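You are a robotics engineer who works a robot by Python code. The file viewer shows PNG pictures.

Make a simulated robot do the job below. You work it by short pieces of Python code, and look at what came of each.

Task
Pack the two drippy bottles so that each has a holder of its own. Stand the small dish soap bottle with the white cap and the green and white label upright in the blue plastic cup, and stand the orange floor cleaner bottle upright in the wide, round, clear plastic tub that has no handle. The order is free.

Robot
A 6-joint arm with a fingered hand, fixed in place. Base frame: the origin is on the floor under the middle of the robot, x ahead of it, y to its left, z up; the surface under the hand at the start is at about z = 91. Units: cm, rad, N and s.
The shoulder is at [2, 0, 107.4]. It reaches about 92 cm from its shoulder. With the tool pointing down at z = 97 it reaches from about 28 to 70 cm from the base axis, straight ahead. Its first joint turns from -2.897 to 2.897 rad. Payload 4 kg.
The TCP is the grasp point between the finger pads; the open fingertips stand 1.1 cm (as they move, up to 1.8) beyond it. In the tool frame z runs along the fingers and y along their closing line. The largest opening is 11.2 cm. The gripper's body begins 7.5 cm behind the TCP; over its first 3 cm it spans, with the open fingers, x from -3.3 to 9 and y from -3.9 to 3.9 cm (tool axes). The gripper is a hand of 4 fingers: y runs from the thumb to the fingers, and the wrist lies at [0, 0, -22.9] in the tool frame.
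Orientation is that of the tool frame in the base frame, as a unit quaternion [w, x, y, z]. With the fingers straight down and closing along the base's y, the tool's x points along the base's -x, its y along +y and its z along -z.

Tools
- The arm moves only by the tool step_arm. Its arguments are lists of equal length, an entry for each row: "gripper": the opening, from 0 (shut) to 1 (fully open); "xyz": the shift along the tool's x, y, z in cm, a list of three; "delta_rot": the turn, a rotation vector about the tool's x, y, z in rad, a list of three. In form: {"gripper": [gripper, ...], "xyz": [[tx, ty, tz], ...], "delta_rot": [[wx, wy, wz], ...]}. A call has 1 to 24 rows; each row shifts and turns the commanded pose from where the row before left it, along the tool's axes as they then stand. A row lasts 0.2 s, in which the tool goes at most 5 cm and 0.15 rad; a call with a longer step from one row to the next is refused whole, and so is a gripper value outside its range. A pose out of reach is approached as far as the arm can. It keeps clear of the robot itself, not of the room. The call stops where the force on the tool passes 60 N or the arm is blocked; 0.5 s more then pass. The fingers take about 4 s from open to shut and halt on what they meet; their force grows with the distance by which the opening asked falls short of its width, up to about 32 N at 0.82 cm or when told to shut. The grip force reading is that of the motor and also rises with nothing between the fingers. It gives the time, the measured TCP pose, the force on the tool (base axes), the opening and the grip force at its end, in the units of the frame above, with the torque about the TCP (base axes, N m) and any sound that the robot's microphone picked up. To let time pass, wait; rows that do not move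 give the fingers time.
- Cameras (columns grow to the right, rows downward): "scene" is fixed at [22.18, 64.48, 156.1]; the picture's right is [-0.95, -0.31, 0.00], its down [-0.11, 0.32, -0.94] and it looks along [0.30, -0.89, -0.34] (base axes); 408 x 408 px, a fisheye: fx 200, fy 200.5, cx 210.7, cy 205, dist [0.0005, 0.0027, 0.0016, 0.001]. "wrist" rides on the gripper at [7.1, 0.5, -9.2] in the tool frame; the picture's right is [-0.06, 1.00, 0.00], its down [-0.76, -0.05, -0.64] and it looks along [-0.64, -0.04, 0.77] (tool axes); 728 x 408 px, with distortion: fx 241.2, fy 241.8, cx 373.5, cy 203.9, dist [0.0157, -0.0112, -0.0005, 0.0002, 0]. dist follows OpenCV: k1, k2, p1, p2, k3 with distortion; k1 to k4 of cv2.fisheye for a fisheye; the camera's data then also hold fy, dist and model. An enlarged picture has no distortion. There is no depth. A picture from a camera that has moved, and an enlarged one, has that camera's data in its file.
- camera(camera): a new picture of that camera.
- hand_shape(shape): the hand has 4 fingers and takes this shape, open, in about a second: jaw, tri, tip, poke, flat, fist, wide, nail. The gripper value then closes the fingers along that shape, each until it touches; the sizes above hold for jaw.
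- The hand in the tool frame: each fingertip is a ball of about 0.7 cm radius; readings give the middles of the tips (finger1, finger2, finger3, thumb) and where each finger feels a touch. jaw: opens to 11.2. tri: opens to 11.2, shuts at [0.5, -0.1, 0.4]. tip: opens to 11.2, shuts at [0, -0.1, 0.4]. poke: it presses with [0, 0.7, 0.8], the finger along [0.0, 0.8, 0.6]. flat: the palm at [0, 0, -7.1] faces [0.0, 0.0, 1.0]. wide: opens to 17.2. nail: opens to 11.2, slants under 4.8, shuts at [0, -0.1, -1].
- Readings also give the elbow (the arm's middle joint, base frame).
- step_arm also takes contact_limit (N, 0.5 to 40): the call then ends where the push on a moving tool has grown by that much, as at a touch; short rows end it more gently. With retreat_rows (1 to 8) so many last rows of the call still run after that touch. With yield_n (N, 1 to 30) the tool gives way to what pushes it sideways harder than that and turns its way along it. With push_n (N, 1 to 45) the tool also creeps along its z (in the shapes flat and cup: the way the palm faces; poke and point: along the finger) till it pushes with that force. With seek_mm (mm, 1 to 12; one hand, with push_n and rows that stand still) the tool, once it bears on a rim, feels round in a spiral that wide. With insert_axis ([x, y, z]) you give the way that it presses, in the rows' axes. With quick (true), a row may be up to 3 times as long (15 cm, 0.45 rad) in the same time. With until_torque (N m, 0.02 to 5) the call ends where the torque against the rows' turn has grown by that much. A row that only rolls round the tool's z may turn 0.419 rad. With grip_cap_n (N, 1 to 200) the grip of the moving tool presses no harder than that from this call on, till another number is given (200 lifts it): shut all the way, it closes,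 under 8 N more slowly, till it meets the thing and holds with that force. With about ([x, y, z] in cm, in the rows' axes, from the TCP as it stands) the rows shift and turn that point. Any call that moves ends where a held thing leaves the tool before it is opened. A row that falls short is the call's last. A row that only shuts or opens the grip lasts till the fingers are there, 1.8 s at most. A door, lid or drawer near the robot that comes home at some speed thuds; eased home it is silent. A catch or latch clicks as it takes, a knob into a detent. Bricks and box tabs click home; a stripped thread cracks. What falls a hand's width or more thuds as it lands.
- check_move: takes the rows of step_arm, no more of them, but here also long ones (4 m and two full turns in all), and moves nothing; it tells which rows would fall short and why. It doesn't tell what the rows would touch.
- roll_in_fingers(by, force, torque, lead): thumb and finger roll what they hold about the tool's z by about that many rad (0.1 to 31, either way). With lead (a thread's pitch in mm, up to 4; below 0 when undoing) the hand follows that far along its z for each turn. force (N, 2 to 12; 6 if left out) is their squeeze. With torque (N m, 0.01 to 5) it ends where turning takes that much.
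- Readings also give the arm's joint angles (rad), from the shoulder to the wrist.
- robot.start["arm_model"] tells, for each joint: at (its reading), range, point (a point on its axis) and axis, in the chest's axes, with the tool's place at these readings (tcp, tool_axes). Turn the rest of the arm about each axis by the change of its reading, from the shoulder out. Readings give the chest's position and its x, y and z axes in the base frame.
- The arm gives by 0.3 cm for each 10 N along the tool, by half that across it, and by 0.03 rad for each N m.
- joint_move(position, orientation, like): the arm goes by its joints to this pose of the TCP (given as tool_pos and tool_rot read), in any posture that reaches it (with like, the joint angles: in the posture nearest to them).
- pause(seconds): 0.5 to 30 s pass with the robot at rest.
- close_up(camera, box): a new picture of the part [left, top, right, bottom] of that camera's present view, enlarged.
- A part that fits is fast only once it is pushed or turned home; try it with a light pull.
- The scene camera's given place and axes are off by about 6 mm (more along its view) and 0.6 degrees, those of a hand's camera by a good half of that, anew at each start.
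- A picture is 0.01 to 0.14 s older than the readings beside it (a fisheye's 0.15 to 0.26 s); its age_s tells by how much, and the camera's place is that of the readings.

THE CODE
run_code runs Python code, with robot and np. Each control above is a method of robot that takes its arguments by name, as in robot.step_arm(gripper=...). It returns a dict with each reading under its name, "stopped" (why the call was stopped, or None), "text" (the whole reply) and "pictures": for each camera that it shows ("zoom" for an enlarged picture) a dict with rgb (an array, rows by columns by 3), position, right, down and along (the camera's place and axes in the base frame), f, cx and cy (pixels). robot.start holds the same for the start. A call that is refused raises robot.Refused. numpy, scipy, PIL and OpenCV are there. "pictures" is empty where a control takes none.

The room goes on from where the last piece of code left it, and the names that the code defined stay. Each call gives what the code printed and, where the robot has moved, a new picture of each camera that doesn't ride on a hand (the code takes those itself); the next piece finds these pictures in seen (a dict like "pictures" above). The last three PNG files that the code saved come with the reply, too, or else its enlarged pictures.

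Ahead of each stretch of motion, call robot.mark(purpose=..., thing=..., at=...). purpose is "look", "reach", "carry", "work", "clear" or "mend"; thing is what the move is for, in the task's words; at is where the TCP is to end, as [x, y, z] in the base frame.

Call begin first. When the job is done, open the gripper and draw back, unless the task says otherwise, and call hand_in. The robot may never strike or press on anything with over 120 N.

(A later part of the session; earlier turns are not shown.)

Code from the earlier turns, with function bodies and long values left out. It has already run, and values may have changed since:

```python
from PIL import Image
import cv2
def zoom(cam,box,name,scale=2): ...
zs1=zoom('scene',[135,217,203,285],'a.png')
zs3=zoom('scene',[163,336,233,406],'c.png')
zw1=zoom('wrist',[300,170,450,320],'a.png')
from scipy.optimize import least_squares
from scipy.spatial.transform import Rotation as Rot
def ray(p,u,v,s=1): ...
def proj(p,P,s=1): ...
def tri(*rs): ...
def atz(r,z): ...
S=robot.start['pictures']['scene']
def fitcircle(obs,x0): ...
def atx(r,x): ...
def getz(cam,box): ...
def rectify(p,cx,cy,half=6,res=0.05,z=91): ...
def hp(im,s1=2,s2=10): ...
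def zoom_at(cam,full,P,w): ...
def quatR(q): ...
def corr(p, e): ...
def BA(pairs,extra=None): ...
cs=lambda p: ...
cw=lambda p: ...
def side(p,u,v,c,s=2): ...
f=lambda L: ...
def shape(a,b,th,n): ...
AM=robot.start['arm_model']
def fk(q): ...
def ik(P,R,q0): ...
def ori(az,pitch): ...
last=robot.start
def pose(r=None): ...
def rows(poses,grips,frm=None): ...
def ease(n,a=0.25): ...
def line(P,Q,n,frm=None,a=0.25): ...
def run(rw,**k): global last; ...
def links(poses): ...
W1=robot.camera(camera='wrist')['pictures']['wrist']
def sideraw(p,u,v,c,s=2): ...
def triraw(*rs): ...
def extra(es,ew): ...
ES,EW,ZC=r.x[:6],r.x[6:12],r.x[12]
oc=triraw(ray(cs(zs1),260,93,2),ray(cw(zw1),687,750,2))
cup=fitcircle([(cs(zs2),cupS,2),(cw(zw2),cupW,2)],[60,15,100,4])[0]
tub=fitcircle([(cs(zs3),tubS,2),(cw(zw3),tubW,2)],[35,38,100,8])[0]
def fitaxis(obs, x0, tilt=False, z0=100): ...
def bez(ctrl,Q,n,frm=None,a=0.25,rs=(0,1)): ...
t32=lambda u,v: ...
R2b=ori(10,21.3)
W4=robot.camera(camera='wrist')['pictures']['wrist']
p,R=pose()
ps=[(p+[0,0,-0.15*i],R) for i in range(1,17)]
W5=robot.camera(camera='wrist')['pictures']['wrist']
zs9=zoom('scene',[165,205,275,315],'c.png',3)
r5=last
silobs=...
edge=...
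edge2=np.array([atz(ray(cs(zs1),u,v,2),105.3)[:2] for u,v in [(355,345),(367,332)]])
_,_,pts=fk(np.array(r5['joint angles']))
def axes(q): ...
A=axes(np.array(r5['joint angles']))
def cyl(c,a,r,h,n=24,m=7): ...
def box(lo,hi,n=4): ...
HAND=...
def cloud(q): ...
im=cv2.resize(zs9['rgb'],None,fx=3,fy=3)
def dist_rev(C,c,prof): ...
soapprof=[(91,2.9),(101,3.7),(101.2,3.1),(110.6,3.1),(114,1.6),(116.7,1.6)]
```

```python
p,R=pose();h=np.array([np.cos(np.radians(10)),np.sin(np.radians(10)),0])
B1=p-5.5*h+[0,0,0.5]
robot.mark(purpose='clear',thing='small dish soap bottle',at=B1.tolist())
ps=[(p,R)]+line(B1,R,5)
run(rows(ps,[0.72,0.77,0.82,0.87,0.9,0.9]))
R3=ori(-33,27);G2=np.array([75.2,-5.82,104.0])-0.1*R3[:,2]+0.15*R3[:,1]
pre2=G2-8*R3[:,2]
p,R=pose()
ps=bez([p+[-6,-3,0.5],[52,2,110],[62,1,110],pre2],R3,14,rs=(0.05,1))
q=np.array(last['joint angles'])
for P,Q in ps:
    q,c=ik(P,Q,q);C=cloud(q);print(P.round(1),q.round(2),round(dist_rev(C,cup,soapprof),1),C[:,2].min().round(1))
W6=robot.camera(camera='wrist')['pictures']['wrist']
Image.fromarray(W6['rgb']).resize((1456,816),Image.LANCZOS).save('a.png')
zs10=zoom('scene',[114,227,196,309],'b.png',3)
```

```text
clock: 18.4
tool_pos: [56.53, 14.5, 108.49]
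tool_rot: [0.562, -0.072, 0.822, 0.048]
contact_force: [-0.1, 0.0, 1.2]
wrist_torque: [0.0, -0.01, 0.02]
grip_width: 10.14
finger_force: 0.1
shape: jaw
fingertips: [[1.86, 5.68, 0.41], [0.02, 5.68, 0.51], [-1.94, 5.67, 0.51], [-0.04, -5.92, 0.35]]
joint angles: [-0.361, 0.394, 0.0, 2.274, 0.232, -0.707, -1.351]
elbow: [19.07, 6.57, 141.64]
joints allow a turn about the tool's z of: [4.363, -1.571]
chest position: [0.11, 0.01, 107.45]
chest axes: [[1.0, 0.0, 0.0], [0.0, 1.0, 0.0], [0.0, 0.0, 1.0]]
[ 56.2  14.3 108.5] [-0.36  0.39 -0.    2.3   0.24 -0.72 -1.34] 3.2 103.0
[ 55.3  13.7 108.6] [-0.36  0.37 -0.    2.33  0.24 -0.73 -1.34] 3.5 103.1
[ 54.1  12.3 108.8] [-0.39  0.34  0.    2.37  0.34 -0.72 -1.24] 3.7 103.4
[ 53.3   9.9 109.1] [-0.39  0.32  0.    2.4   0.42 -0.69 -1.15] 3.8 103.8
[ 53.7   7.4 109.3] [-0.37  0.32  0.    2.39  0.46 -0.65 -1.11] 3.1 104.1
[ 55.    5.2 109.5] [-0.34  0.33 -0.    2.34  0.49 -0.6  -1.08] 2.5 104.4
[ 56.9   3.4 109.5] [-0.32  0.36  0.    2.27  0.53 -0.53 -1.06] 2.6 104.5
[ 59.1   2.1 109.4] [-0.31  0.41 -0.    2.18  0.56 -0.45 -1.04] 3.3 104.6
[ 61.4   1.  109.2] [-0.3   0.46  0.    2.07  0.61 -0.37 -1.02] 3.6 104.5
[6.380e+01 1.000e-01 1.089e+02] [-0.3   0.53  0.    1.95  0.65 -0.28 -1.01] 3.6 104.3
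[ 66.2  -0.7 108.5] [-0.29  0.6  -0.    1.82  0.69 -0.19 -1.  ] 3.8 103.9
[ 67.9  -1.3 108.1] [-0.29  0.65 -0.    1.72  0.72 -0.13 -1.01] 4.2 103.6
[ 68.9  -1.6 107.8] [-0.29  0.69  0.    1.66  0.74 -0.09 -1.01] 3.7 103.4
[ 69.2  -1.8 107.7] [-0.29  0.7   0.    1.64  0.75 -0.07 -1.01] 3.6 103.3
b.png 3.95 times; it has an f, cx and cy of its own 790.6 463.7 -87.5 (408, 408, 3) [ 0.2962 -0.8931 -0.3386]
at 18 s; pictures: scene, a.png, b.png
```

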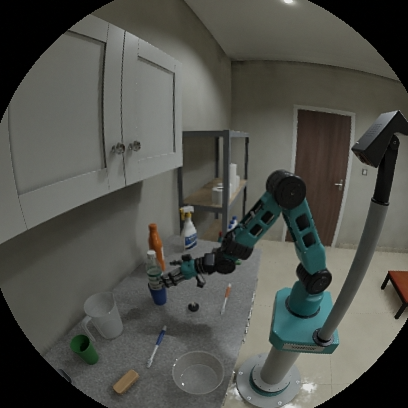

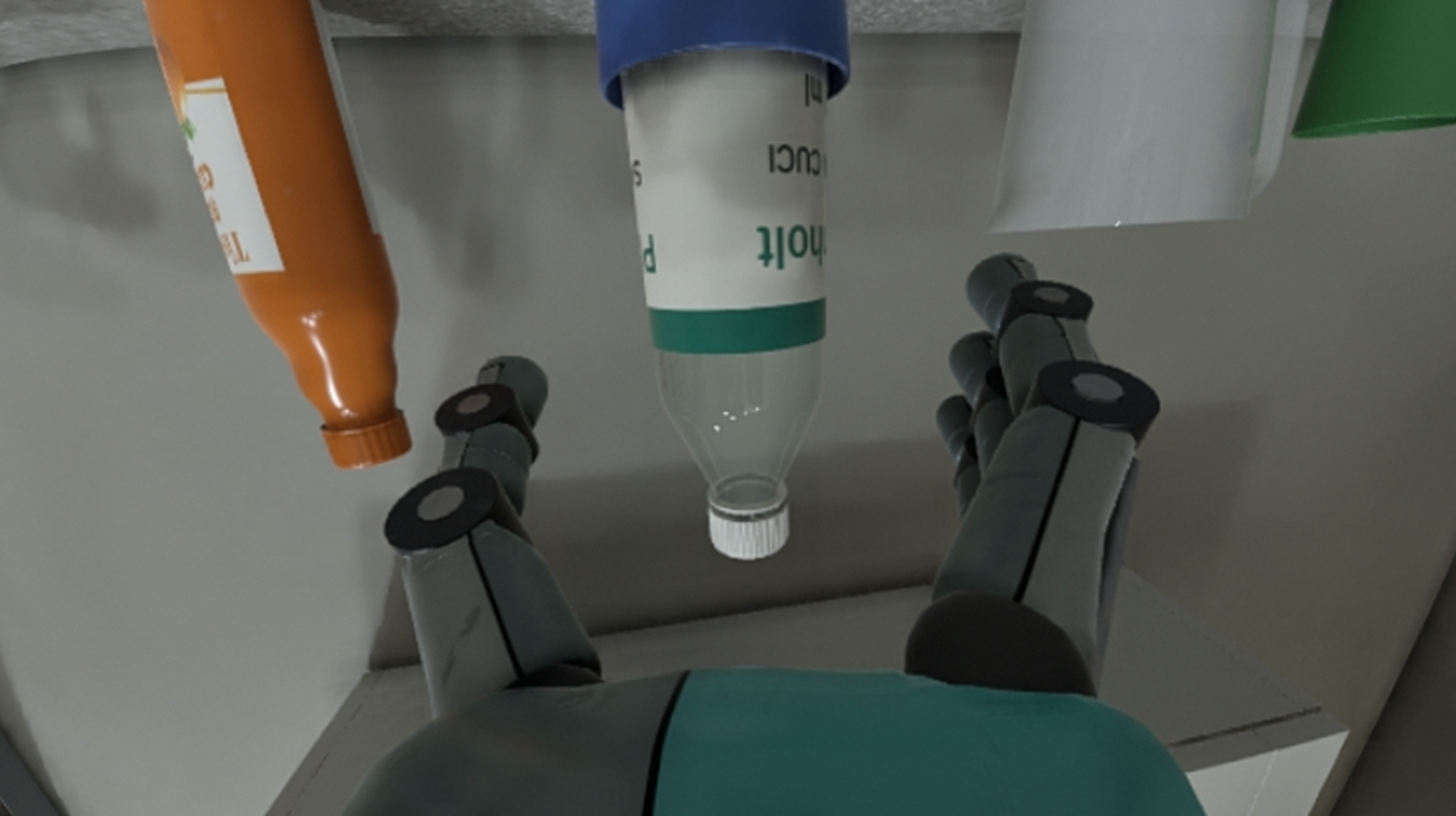

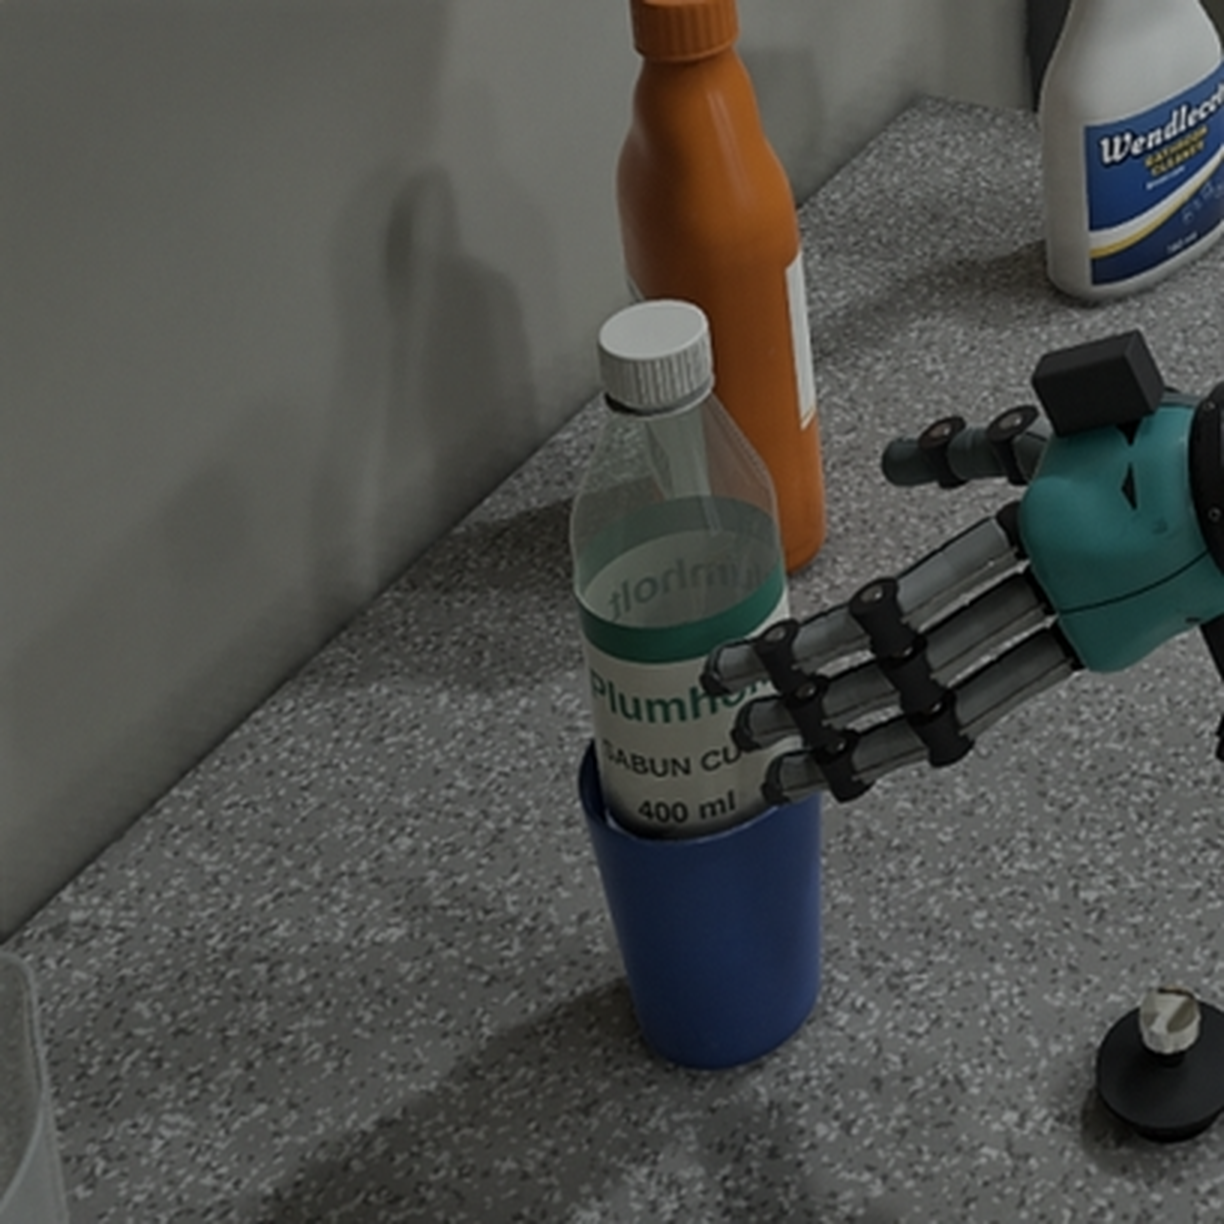

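```python
p,R=pose()
ps=bez([p+[-6,-3,0.5],[51,0.5,110],[62,0.5,110],pre2],R3,16,rs=(0.05,1))
def clear(ps):
    q=np.array(last['joint angles']);o=[];qs=[]
    for P,Q in ps:
        q,c=ik(P,Q,q);o.append(round(float(dist_rev(cloud(q),cup,soapprof)),1));qs.append(q)
    print(o,np.min(qs,0).round(2),np.max(qs,0).round(2));return min(o)
assert clear(ps)>2.5
rw=rows(ps,0.9);t=robot.check_move(**rw)['text'];print(t);assert 'every row is in reach' in t
robot.mark(purpose='reach',thing='orange floor cleaner bottle',at=G2.tolist())
run(rw)
W7=robot.camera(camera='wrist')['pictures']['wrist']
Image.fromarray(W7['rgb']).resize((1456,816),Image.LANCZOS).save('a.png')
zs11=zoom('scene',[114,205,224,315],'b.png',3)
print(proj(cw(W7),[oc,[oc[0],oc[1],104]],2).round())
```

```text
[3.1, 3.4, 3.6, 3.8, 3.9, 3.4, 3.1, 3.3, 3.9, 4.2, 3.9, 4.1, 4.1, 4.1, 3.7, 3.6] [-0.39  0.31 -0.    1.64  0.23 -0.73 -1.35] [-0.29  0.7   0.    2.41  0.75 -0.07 -1.  ]
every row is in reach
fingertips at the last pose, as now bent (base frame): [[72.3, 3.2, 105.8], [73.0, 2.8, 107.5], [73.7, 2.3, 109.1], [66.6, -6.9, 107.5]]
clock: 21.9
tool_pos: [69.57, -1.97, 107.67]
tool_rot: [0.501, 0.24, 0.818, -0.147]
contact_force: [-0.3, 0.3, 0.4]
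wrist_torque: [-0.02, 0.02, 0.01]
grip_width: 10.17
finger_force: 0.1
shape: jaw
fingertips: [[1.86, 5.68, 0.41], [0.02, 5.68, 0.51], [-1.94, 5.67, 0.51], [-0.04, -5.92, 0.35]]
joint angles: [-0.279, 0.702, 0.0, 1.625, 0.737, -0.072, -1.028]
elbow: [28.68, 7.86, 134.84]
joints allow a turn about the tool's z of: [4.014, -1.92]
chest position: [0.11, 0.01, 107.45]
chest axes: [[1.0, 0.0, 0.0], [0.0, 1.0, 0.0], [0.0, 0.0, 1.0]]
b.png 3.04 times; it has an f, cx and cy of its own 607.3 360.9 -0.2 (408, 408, 3) [ 0.2962 -0.8931 -0.3386]
[[758. 556.]
 [741. 254.]]
at 22 s; pictures: scene, a.png, b.png
```

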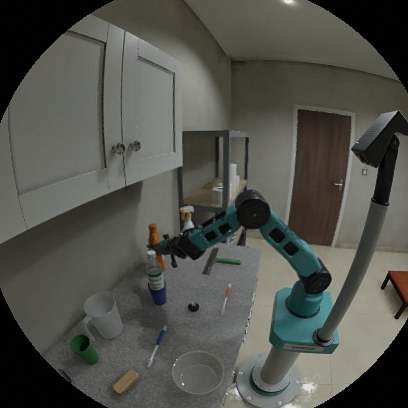

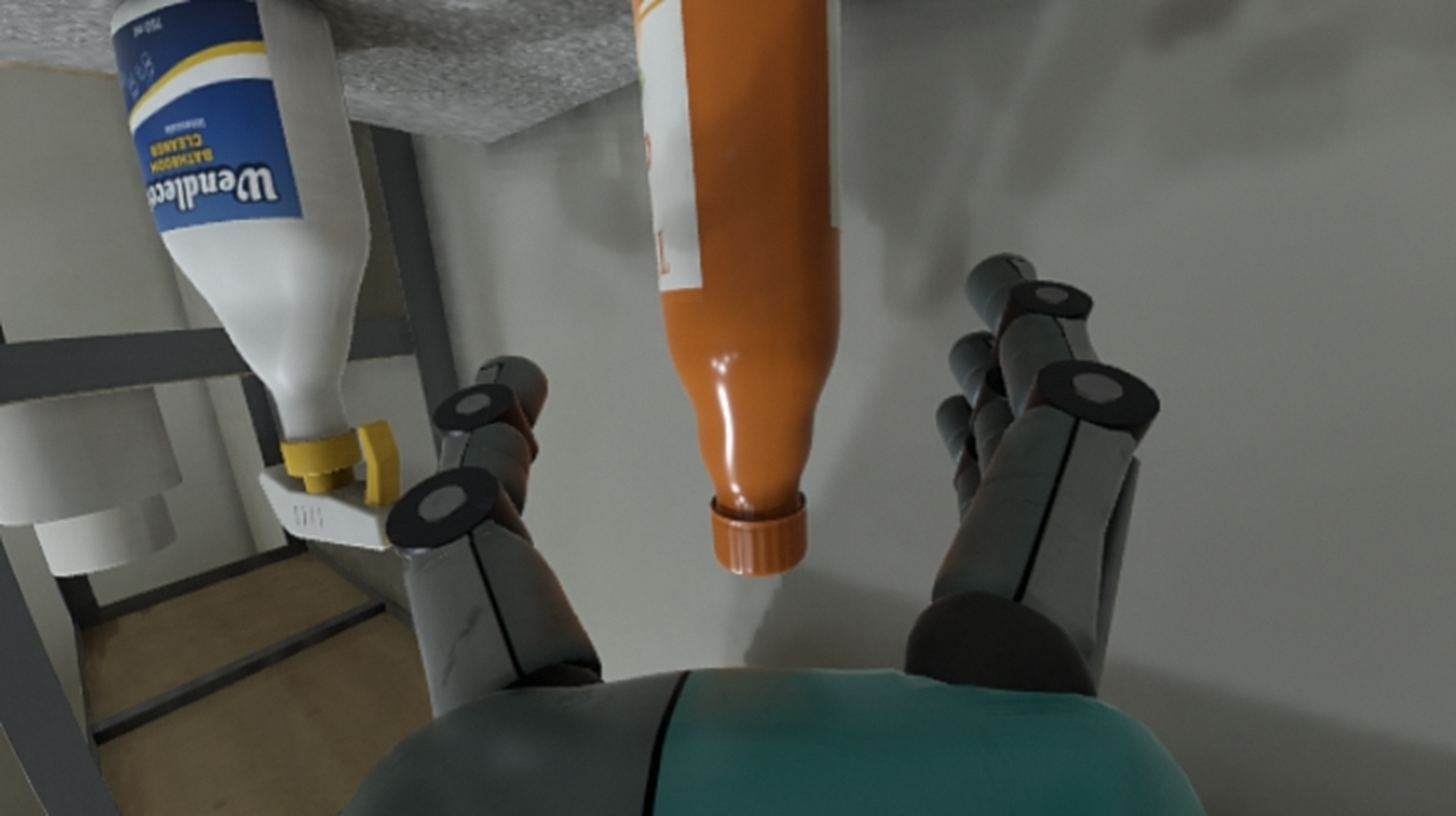

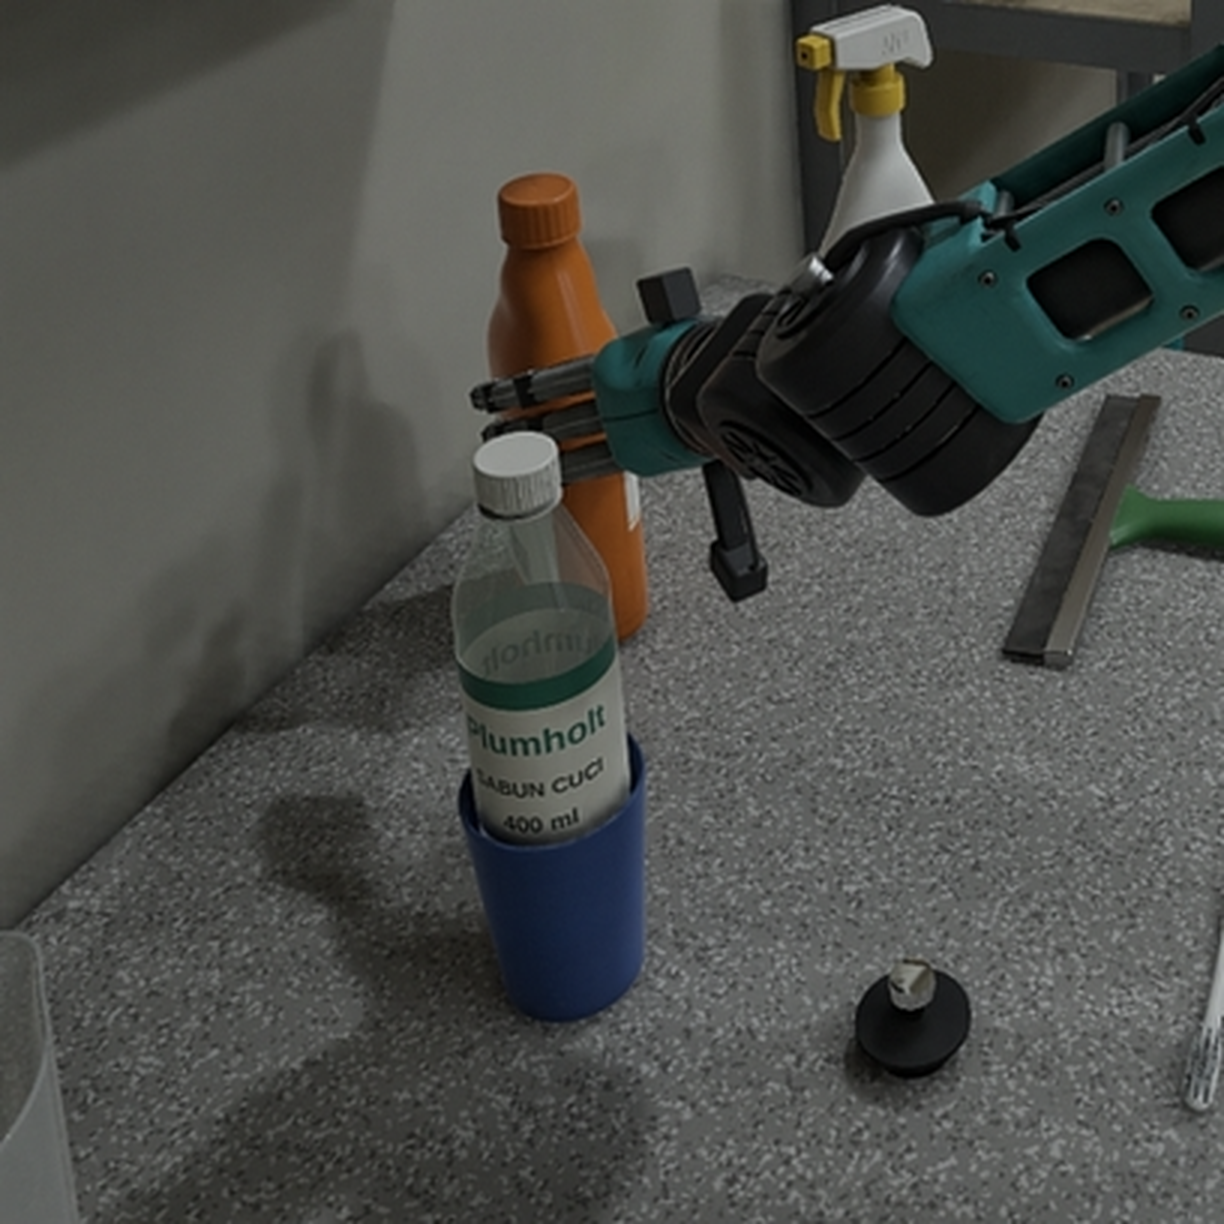

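```python
R3=ori(-34,27);G2=np.array([75.22,-5.8,104.0])-0.1*R3[:,2]+0.15*R3[:,1]
ps=line(G2,R3,7);clear(ps)
run(rows(ps,np.linspace(0.9,0.78,8)[1:]))
assert last['stopped'] is None
run(rows([pose()]*2,0.35),grip_cap_n=30)
r8=last
W8=robot.camera(camera='wrist')['pictures']['wrist']
Image.fromarray(W8['rgb']).resize((1456,816),Image.LANCZOS).save('a.png')
zs12=zoom('scene',[114,205,224,315],'b.png',3)
```

```text
[3.3, 2.8, 2.3, 2.1, 2.1, 2.1, 2.2] [-0.27  0.71 -0.    1.4   0.68 -0.08 -1.1 ] [-0.19  0.87  0.    1.62  0.73 -0.05 -1.03]
clock: 23.8
tool_pos: [75.27, -5.53, 104.15]
tool_rot: [0.499, 0.248, 0.816, -0.153]
contact_force: [0.6, -0.3, 0.7]
wrist_torque: [0.0, -0.01, -0.01]
grip_width: 8.95
finger_force: 0.1
shape: jaw
fingertips: [[1.91, 5.1, 0.53], [-0.01, 5.27, 0.39], [-1.92, 5.13, 0.57], [0.04, -4.88, 0.43]]
joint angles: [-0.188, 0.866, 0.0, 1.395, 0.677, -0.051, -1.107]
elbow: [33.12, 6.0, 129.54]
joints allow a turn about the tool's z of: [4.014, -1.745]
chest position: [0.11, 0.01, 107.45]
chest axes: [[1.0, 0.0, 0.0], [0.0, 1.0, 0.0], [0.0, 0.0, 1.0]]
clock: 25.3
tool_pos: [75.28, -5.53, 104.15]
tool_rot: [0.499, 0.248, 0.816, -0.153]
contact_force: [0.3, -0.3, -0.7]
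mean force: [0.14, 0.13, 0.01]
wrist_torque: [0.04, 0.02, -0.02]
grip_width: 5.49
finger_force: 29.8
shape: jaw
fingertips: [[1.96, 3.26, 0.35], [0.03, 3.17, 0.4], [-1.93, 3.05, 0.38], [0.02, -3.76, 0.3]]
touch: [[1.91, 2.84, 0.4], [0.02, 2.81, 0.34], [-1.91, 2.71, 0.37], [-0.05, -3.29, 0.3]]
joint angles: [-0.188, 0.866, 0.0, 1.395, 0.677, -0.051, -1.107]
elbow: [33.12, 6.0, 129.54]
joints allow a turn about the tool's z of: [4.014, -1.745]
chest position: [0.11, 0.01, 107.45]
chest axes: [[1.0, 0.0, 0.0], [0.0, 1.0, 0.0], [0.0, 0.0, 1.0]]
b.png 3.04 times; it has an f, cx and cy of its own 607.3 360.9 -0.2 (408, 408, 3) [ 0.2962 -0.8931 -0.3386]
at 25 s; pictures: scene, a.png, b.png
```

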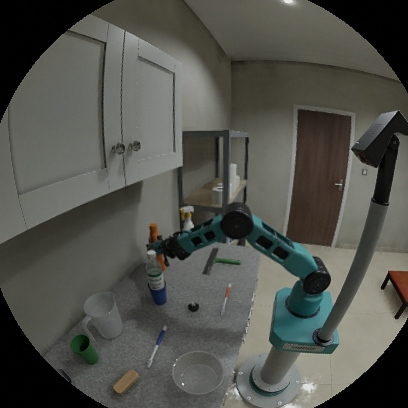

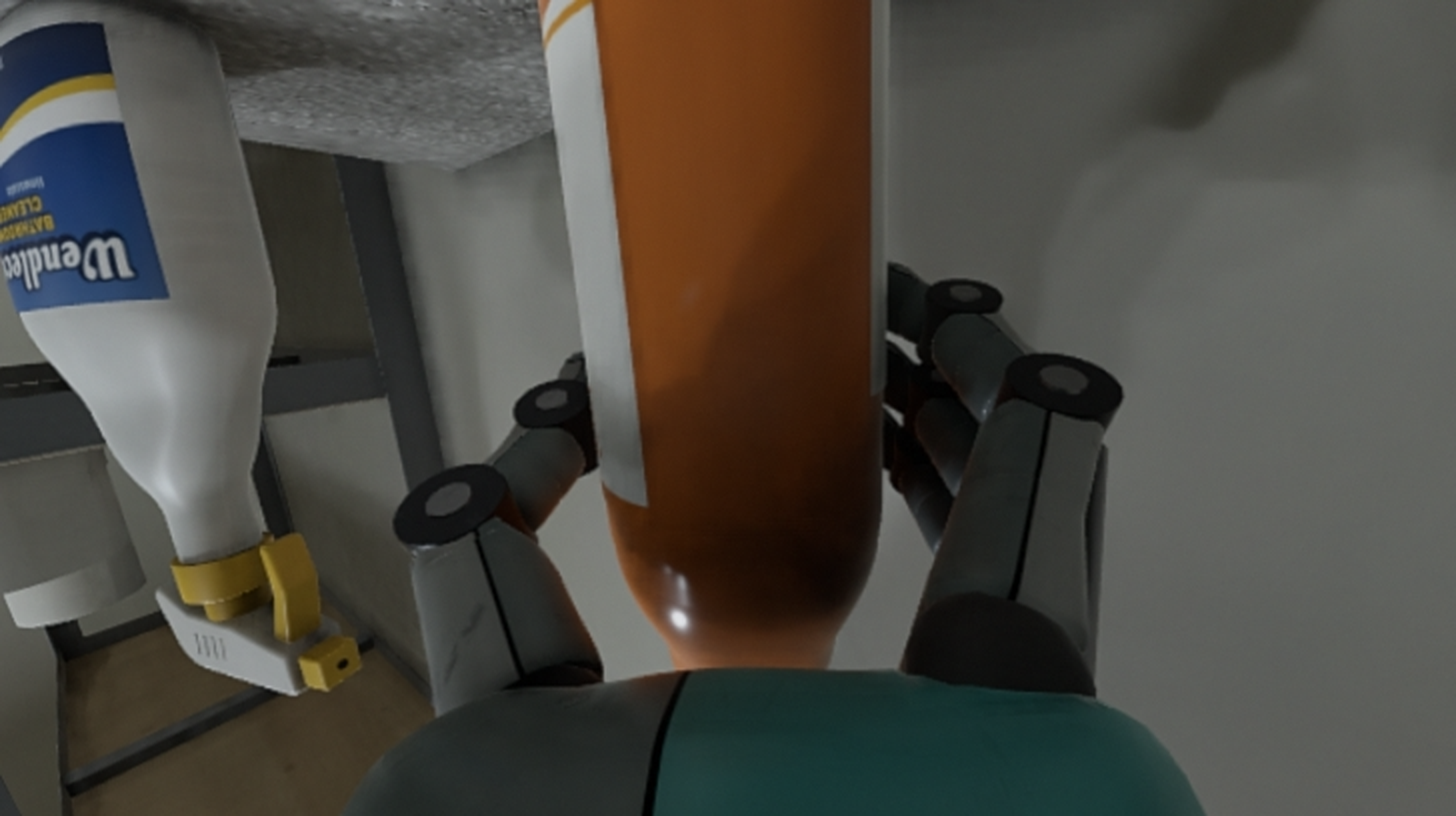

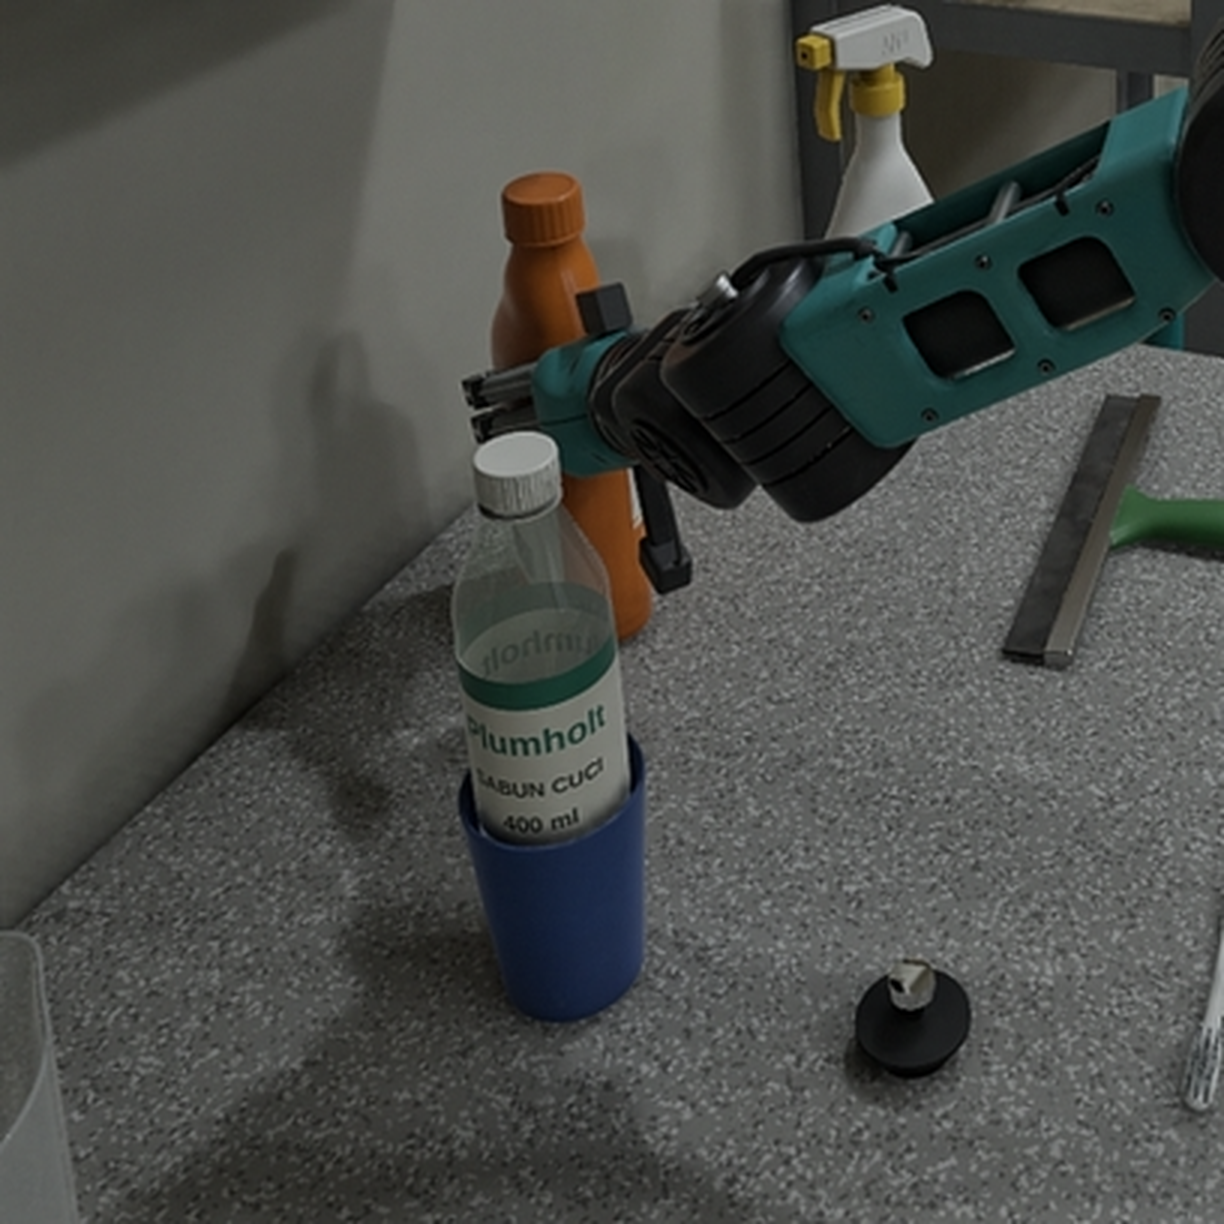

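```python
p,R=pose()
ob=np.array([oc[0],oc[1],ZC])-0.15*R[:,1]
ob_t=R.T@(ob-p);print(ob_t)
fl=np.array([atz(ray(cs(zs3),u,v,2),91.4)[:2] for u,v in [(440,250),(370,280),(327,360),(313,430),(325,510),(552,420),(535,325),(490,265)]])
rr=least_squares(lambda q:np.hypot(*(fl-q[:2]).T)-q[2],[33,42,6]);print('tub floor',rr.x)
pb=atz(ray(cs(S),970,1012,3),91);print('pole base',pb,'pole top',triraw((pb,np.array([0,0,1.])),ray(cs(S),1183,427,3)))
robot.mark(purpose='carry',thing='orange floor cleaner bottle into the clear plastic tub',at=[33.7,42.4,104.4])
L2=p+np.array([-3.5,0.3,8])
ps=bez([p+[0,0,5],L2],ori(-31,27),7,rs=(0.3,1));clear(ps)
run(rows(ps,0.35))
W9=robot.camera(camera='wrist')['pictures']['wrist']
Image.fromarray(W9['rgb']).resize((1456,816),Image.LANCZOS).save('a.png')
zs13=zoom('scene',[114,195,224,305],'b.png',3)
R4=ori(48,27)
O2=np.array([tub[0],tub[1],tub[2]+2.0])-R4@ob_t
p,R=pose()
ps=bez([[55,-7,116],[43,-2,115],[46,27,116],O2+[3,-5,2.5],O2],R4,24,a=0.2,rs=(0,0.95))
clear(ps)
for P,Q in ps:
    b=P+Q@ob_t;print(b.round(1),'cup',round(np.hypot(*(b[:2]-cup[:2])),1),'tub',round(np.hypot(*(b[:2]-tub[:2])),1))
links(ps[::4]+ps[-1:])
rw=rows(ps,0.35);print(robot.check_move(**rw)['text'],np.linalg.norm(rw['xyz'],axis=1).max(),np.linalg.norm(rw['delta_rot'],axis=1).max())
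```

```text
[11.61047293 -0.42756156  6.03303533]
tub floor [33.64872112 42.25689611  5.39349689]
pole base [-5.92271421 17.16678837 91.        ] pole top [ -6.45361006  17.50570591 159.32588961]
[2.1, 2.6, 3.9, 4.6, 5.6, 6.3, 6.6] [-0.19  0.66 -0.    1.38  0.64 -0.04 -1.18] [-0.19  0.86  0.    1.53  0.68 -0.   -1.12]
clock: 27.2
tool_pos: [71.77, -5.19, 111.98]
tool_rot: [0.503, 0.23, 0.822, -0.138]
contact_force: [-0.4, 0.7, -4.8]
wrist_torque: [0.01, 0.03, -0.01]
grip_width: 5.39
finger_force: 30.0
shape: jaw
fingertips: [[1.96, 3.26, 0.35], [-0.02, 3.17, 0.52], [-1.93, 3.05, 0.38], [0.02, -3.76, 0.3]]
touch: [[1.88, 2.79, 0.43], [0.0, 2.79, 0.53], [-1.84, 2.74, 0.42], [0.06, -3.47, 0.32]]
joint angles: [-0.188, 0.66, 0.0, 1.524, 0.634, -0.009, -1.173]
elbow: [28.4, 5.04, 136.03]
joints allow a turn about the tool's z of: [4.189, -1.745]
chest position: [0.11, 0.01, 107.45]
chest axes: [[1.0, 0.0, -0.0001], [0.0, 1.0, 0.0], [0.0001, 0.0, 1.0]]
b.png 3.13 times; it has an f, cx and cy of its own 626.0 362.1 33.8 (408, 408, 3) [ 0.2962 -0.8931 -0.3386]
[6.8, 7.8, 9.2, 9.5, 9.3, 9.4, 8.8, 8.8, 8.7, 9.5, 11.2, 12.9, 13.2, 12.9, 13.1, 14.2, 15.9, 18.3, 21.0, 23.9, 26.3, 28.0, 29.0, 29.3] [-1.05 -0.02 -0.    1.55  0.09 -0.42 -1.5 ] [-0.1   0.65  0.    2.46  0.63 -0.02 -1.17]
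[71.3 -5.6 99. ] cup 22.7 tub 60.8
[70.2 -5.7 99.2] cup 22.4 tub 60.2
[68.5 -5.8 99.6] cup 21.9 tub 59.2
[ 66.   -5.8 100.1] cup 21.3 tub 57.8
[ 62.7  -5.5 100.7] cup 20.7 tub 55.8
[ 59.4  -4.6 101.1] cup 20.0 tub 53.4
[ 56.3  -3.1 101.5] cup 19.1 tub 50.6
[ 53.6  -0.9 101.8] cup 18.2 tub 47.4
[ 51.3   1.7 102. ] cup 17.2 tub 44.1
[ 49.4   4.7 102.2] cup 16.4 tub 40.6
[ 47.8   7.8 102.3] cup 16.0 tub 37.1
[ 46.4  11.1 102.3] cup 16.2 tub 33.6
[ 45.2  14.4 102.4] cup 16.9 tub 30.1
[ 44.1  17.7 102.4] cup 18.1 tub 26.6
[ 43.   21.1 102.4] cup 19.9 tub 23.1
[ 41.9  24.4 102.3] cup 22.2 tub 19.5
[ 40.8  27.8 102.3] cup 24.7 tub 16.0
[ 39.5  31.1 102.1] cup 27.6 tub 12.5
[ 38.2  34.4 101.9] cup 30.6 tub 9.0
[ 36.7  37.3 101.5] cup 33.7 tub 5.7
[ 35.4  39.5 101.1] cup 36.1 tub 3.2
[ 34.5  41.  100.7] cup 37.8 tub 1.4
[ 33.9  41.9 100.3] cup 38.8 tub 0.3
[ 33.7  42.2 100.2] cup 39.1 tub 0.0
[ 71.4  -5.2 112.1] [-0.19  0.65 -0.    1.55  0.63 -0.02 -1.17] el [ 28.   5. 136.] w [ 48.   9. 126.] [ 54.   5. 122.]
[ 62.8  -5.1 113.7] [-0.12  0.38  0.    1.97  0.42 -0.24 -1.24] el [ 20.   2. 142.] w [ 38.   4. 129.] [ 44.   2. 124.]
[ 51.2   2.1 115.1] [-0.15  0.07  0.    2.36  0.19 -0.38 -1.41] el [  9.   1. 146.] w [ 26.   4. 131.] [ 31.   3. 125.]
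[ 45.   14.7 115.5] [-0.44 -0.02  0.    2.46  0.17 -0.39 -1.42] el [  5.   1. 146.] w [ 20.   9. 132.] [ 25.   9. 126.]
[ 40.4  28.1 115.3] [-0.73  0.03  0.    2.41  0.16 -0.38 -1.43] el [  6.   3. 146.] w [ 19.  15. 132.] [ 23.  17. 126.]
[ 35.   39.7 114.2] [-0.93  0.14  0.    2.31  0.09 -0.4  -1.5 ] el [  8.   7. 145.] w [ 18.  21. 131.] [ 21.  25. 125.]
[ 33.3  42.4 113.3] [-1.05  0.19 -0.    2.29  0.2  -0.42 -1.39] el [  8.   9. 145.] w [ 16.  24. 130.] [ 20.  27. 124.]
every row is in reach
fingertips at the last pose, as now bent (base frame): [[30.7, 44.3, 111.3], [31.3, 45.0, 112.9], [31.9, 45.5, 114.7], [36.4, 40.2, 113.0]] 3.525862098834837 0.07566468991544208
at 27 s; pictures: scene, a.png, b.png
```

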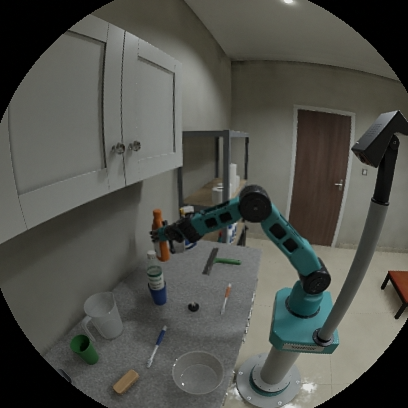

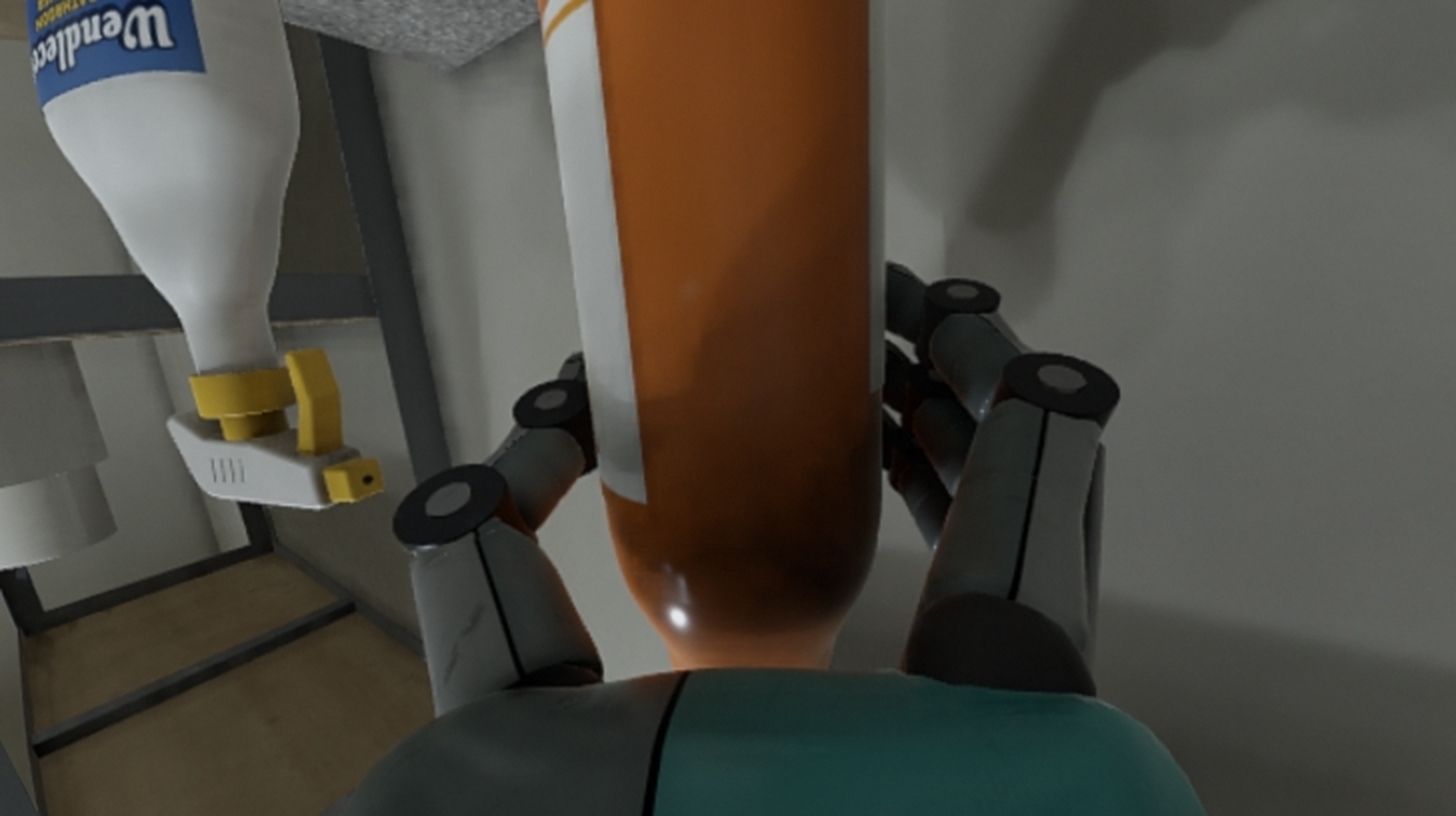

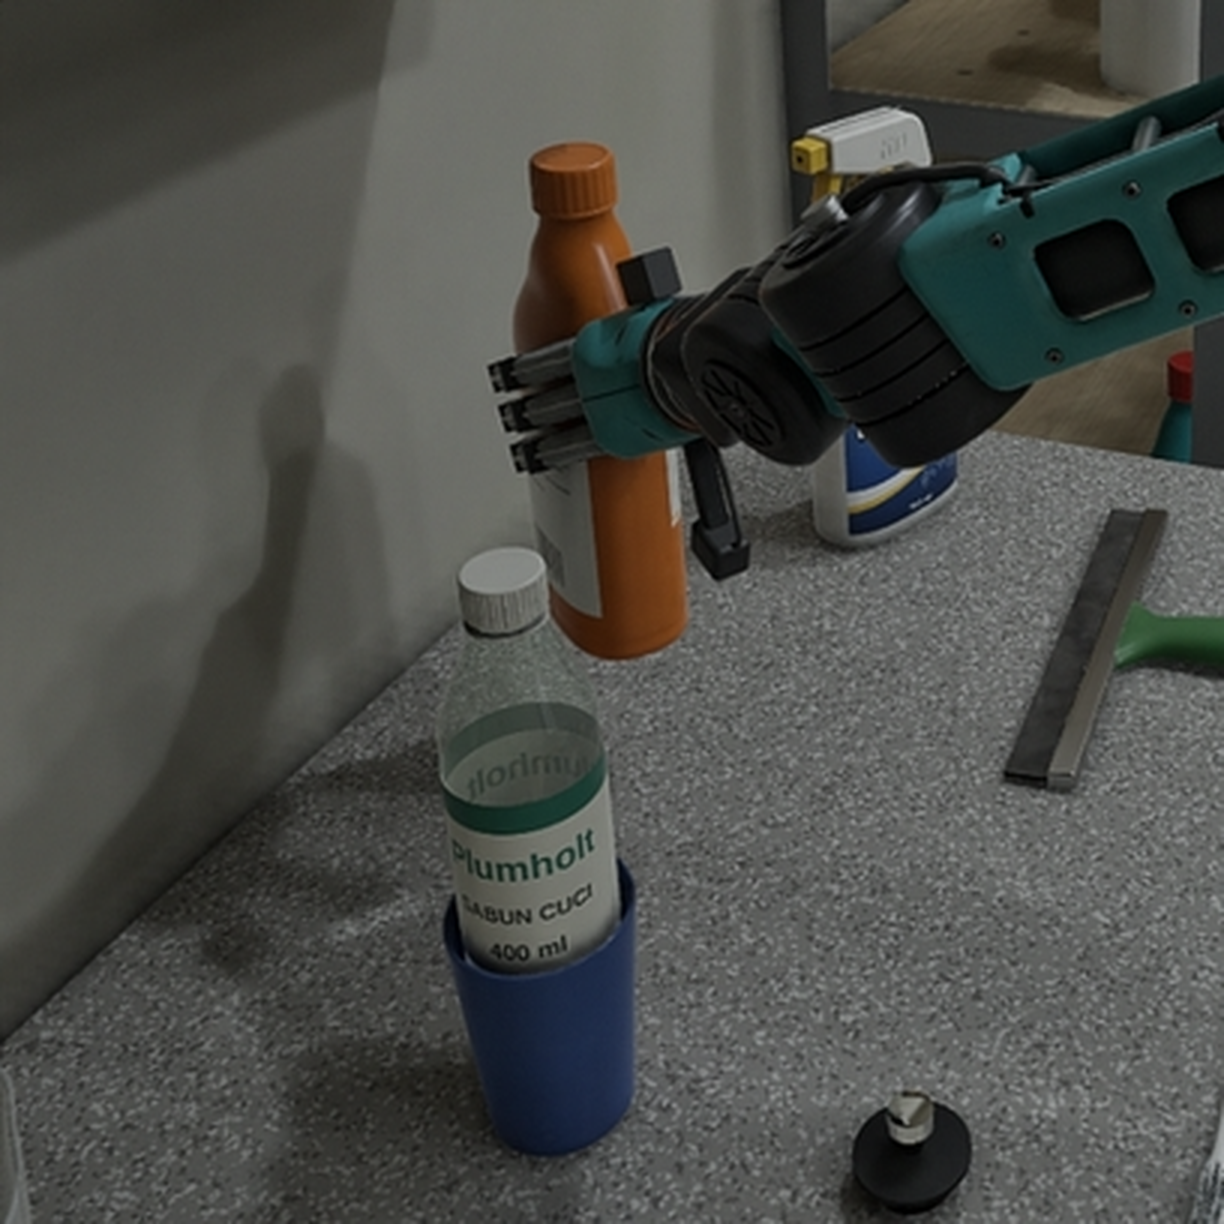

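```python
R4=ori(53,27)
O2=np.array([33.7,42.23,tub[2]+1.5])-R4@ob_t
ps=bez([[55,-7,116],[44,-2,115],[46,27,116],O2+[2.5,-4,3],O2],R4,24,a=0.2,rs=(0,0.95))
assert clear(ps)>5
rw=rows(ps,0.35);assert 'every row is in reach' in robot.check_move(**rw)['text']
run(rw)
W10=robot.camera(camera='wrist')['pictures']['wrist']
Image.fromarray(W10['rgb']).resize((1456,816),Image.LANCZOS).save('a.png')
zs14=zoom('scene',[150,300,256,406],'b.png',3)
def overlay(z,name,s=3):
    p,R=pose();R0=pose(r8)[1];D=R@R0.T;b=p+R@ob_t
    im=cv2.resize(z['rgb'],None,fx=s,fy=s,interpolation=cv2.INTER_CUBIC)
    sh=shape(4.7,3.08,np.radians(-39),3)[::8];t=np.linspace(0,6.28,50)
    for pts,col in [(b+np.c_[sh,np.full(len(sh),0.6)]@D.T,(0,255,0)),(b+np.c_[1.9*np.cos(t),1.9*np.sin(t),0*t+25.05]@D.T,(0,255,0)),(np.c_[tub[0]+7.45*np.cos(t),tub[1]+7.45*np.sin(t),0*t+tub[2]],(255,255,0))]:
        for u,v in proj(cs(z),pts,s):cv2.circle(im,(int(u),int(v)),2,col,-1)
    Image.fromarray(im).save(name);print(b)
overlay(zs14,'b.png')
```

```text
[6.8, 7.9, 9.2, 9.5, 9.4, 9.4, 8.8, 8.6, 8.6, 9.5, 11.1, 13.0, 12.7, 12.4, 12.7, 13.9, 15.8, 18.2, 21.1, 24.0, 26.4, 28.0, 28.9, 29.2] [-0.95 -0.02 -0.    1.55 -0.09 -0.45 -1.65] [-0.08  0.65  0.    2.46  0.63 -0.02 -1.17]
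clock: 32.3
tool_pos: [33.25, 42.46, 112.76]
tool_rot: [0.469, -0.382, 0.762, 0.232]
contact_force: [-0.4, -0.3, -4.8]
wrist_torque: [-0.01, 0.02, 0.02]
grip_width: 5.44
finger_force: 30.1
shape: jaw
fingertips: [[1.96, 3.26, 0.35], [-0.02, 3.17, 0.52], [-1.93, 3.05, 0.38], [0.02, -3.76, 0.3]]
touch: [[1.93, 2.74, 0.4], [-0.01, 2.76, 0.5], [-1.9, 2.74, 0.45], [-0.01, -3.44, 0.24]]
joint angles: [-0.953, 0.194, 0.0, 2.299, 0.028, -0.45, -1.553]
elbow: [8.23, 9.08, 145.05]
joints allow a turn about the tool's z of: [4.538, -1.396]
chest position: [0.11, 0.02, 107.45]
chest axes: [[1.0, 0.0, 0.0], [0.0, 1.0, -0.0001], [0.0, 0.0001, 1.0]]
b.png 1.83 times; it has an f, cx and cy of its own 365.1 228.2 -187.4 (408, 408, 3) [ 0.2962 -0.8931 -0.3386]
[33.71622142 42.26536554 99.67840374]
at 32 s; pictures: scene, a.png, b.png
```

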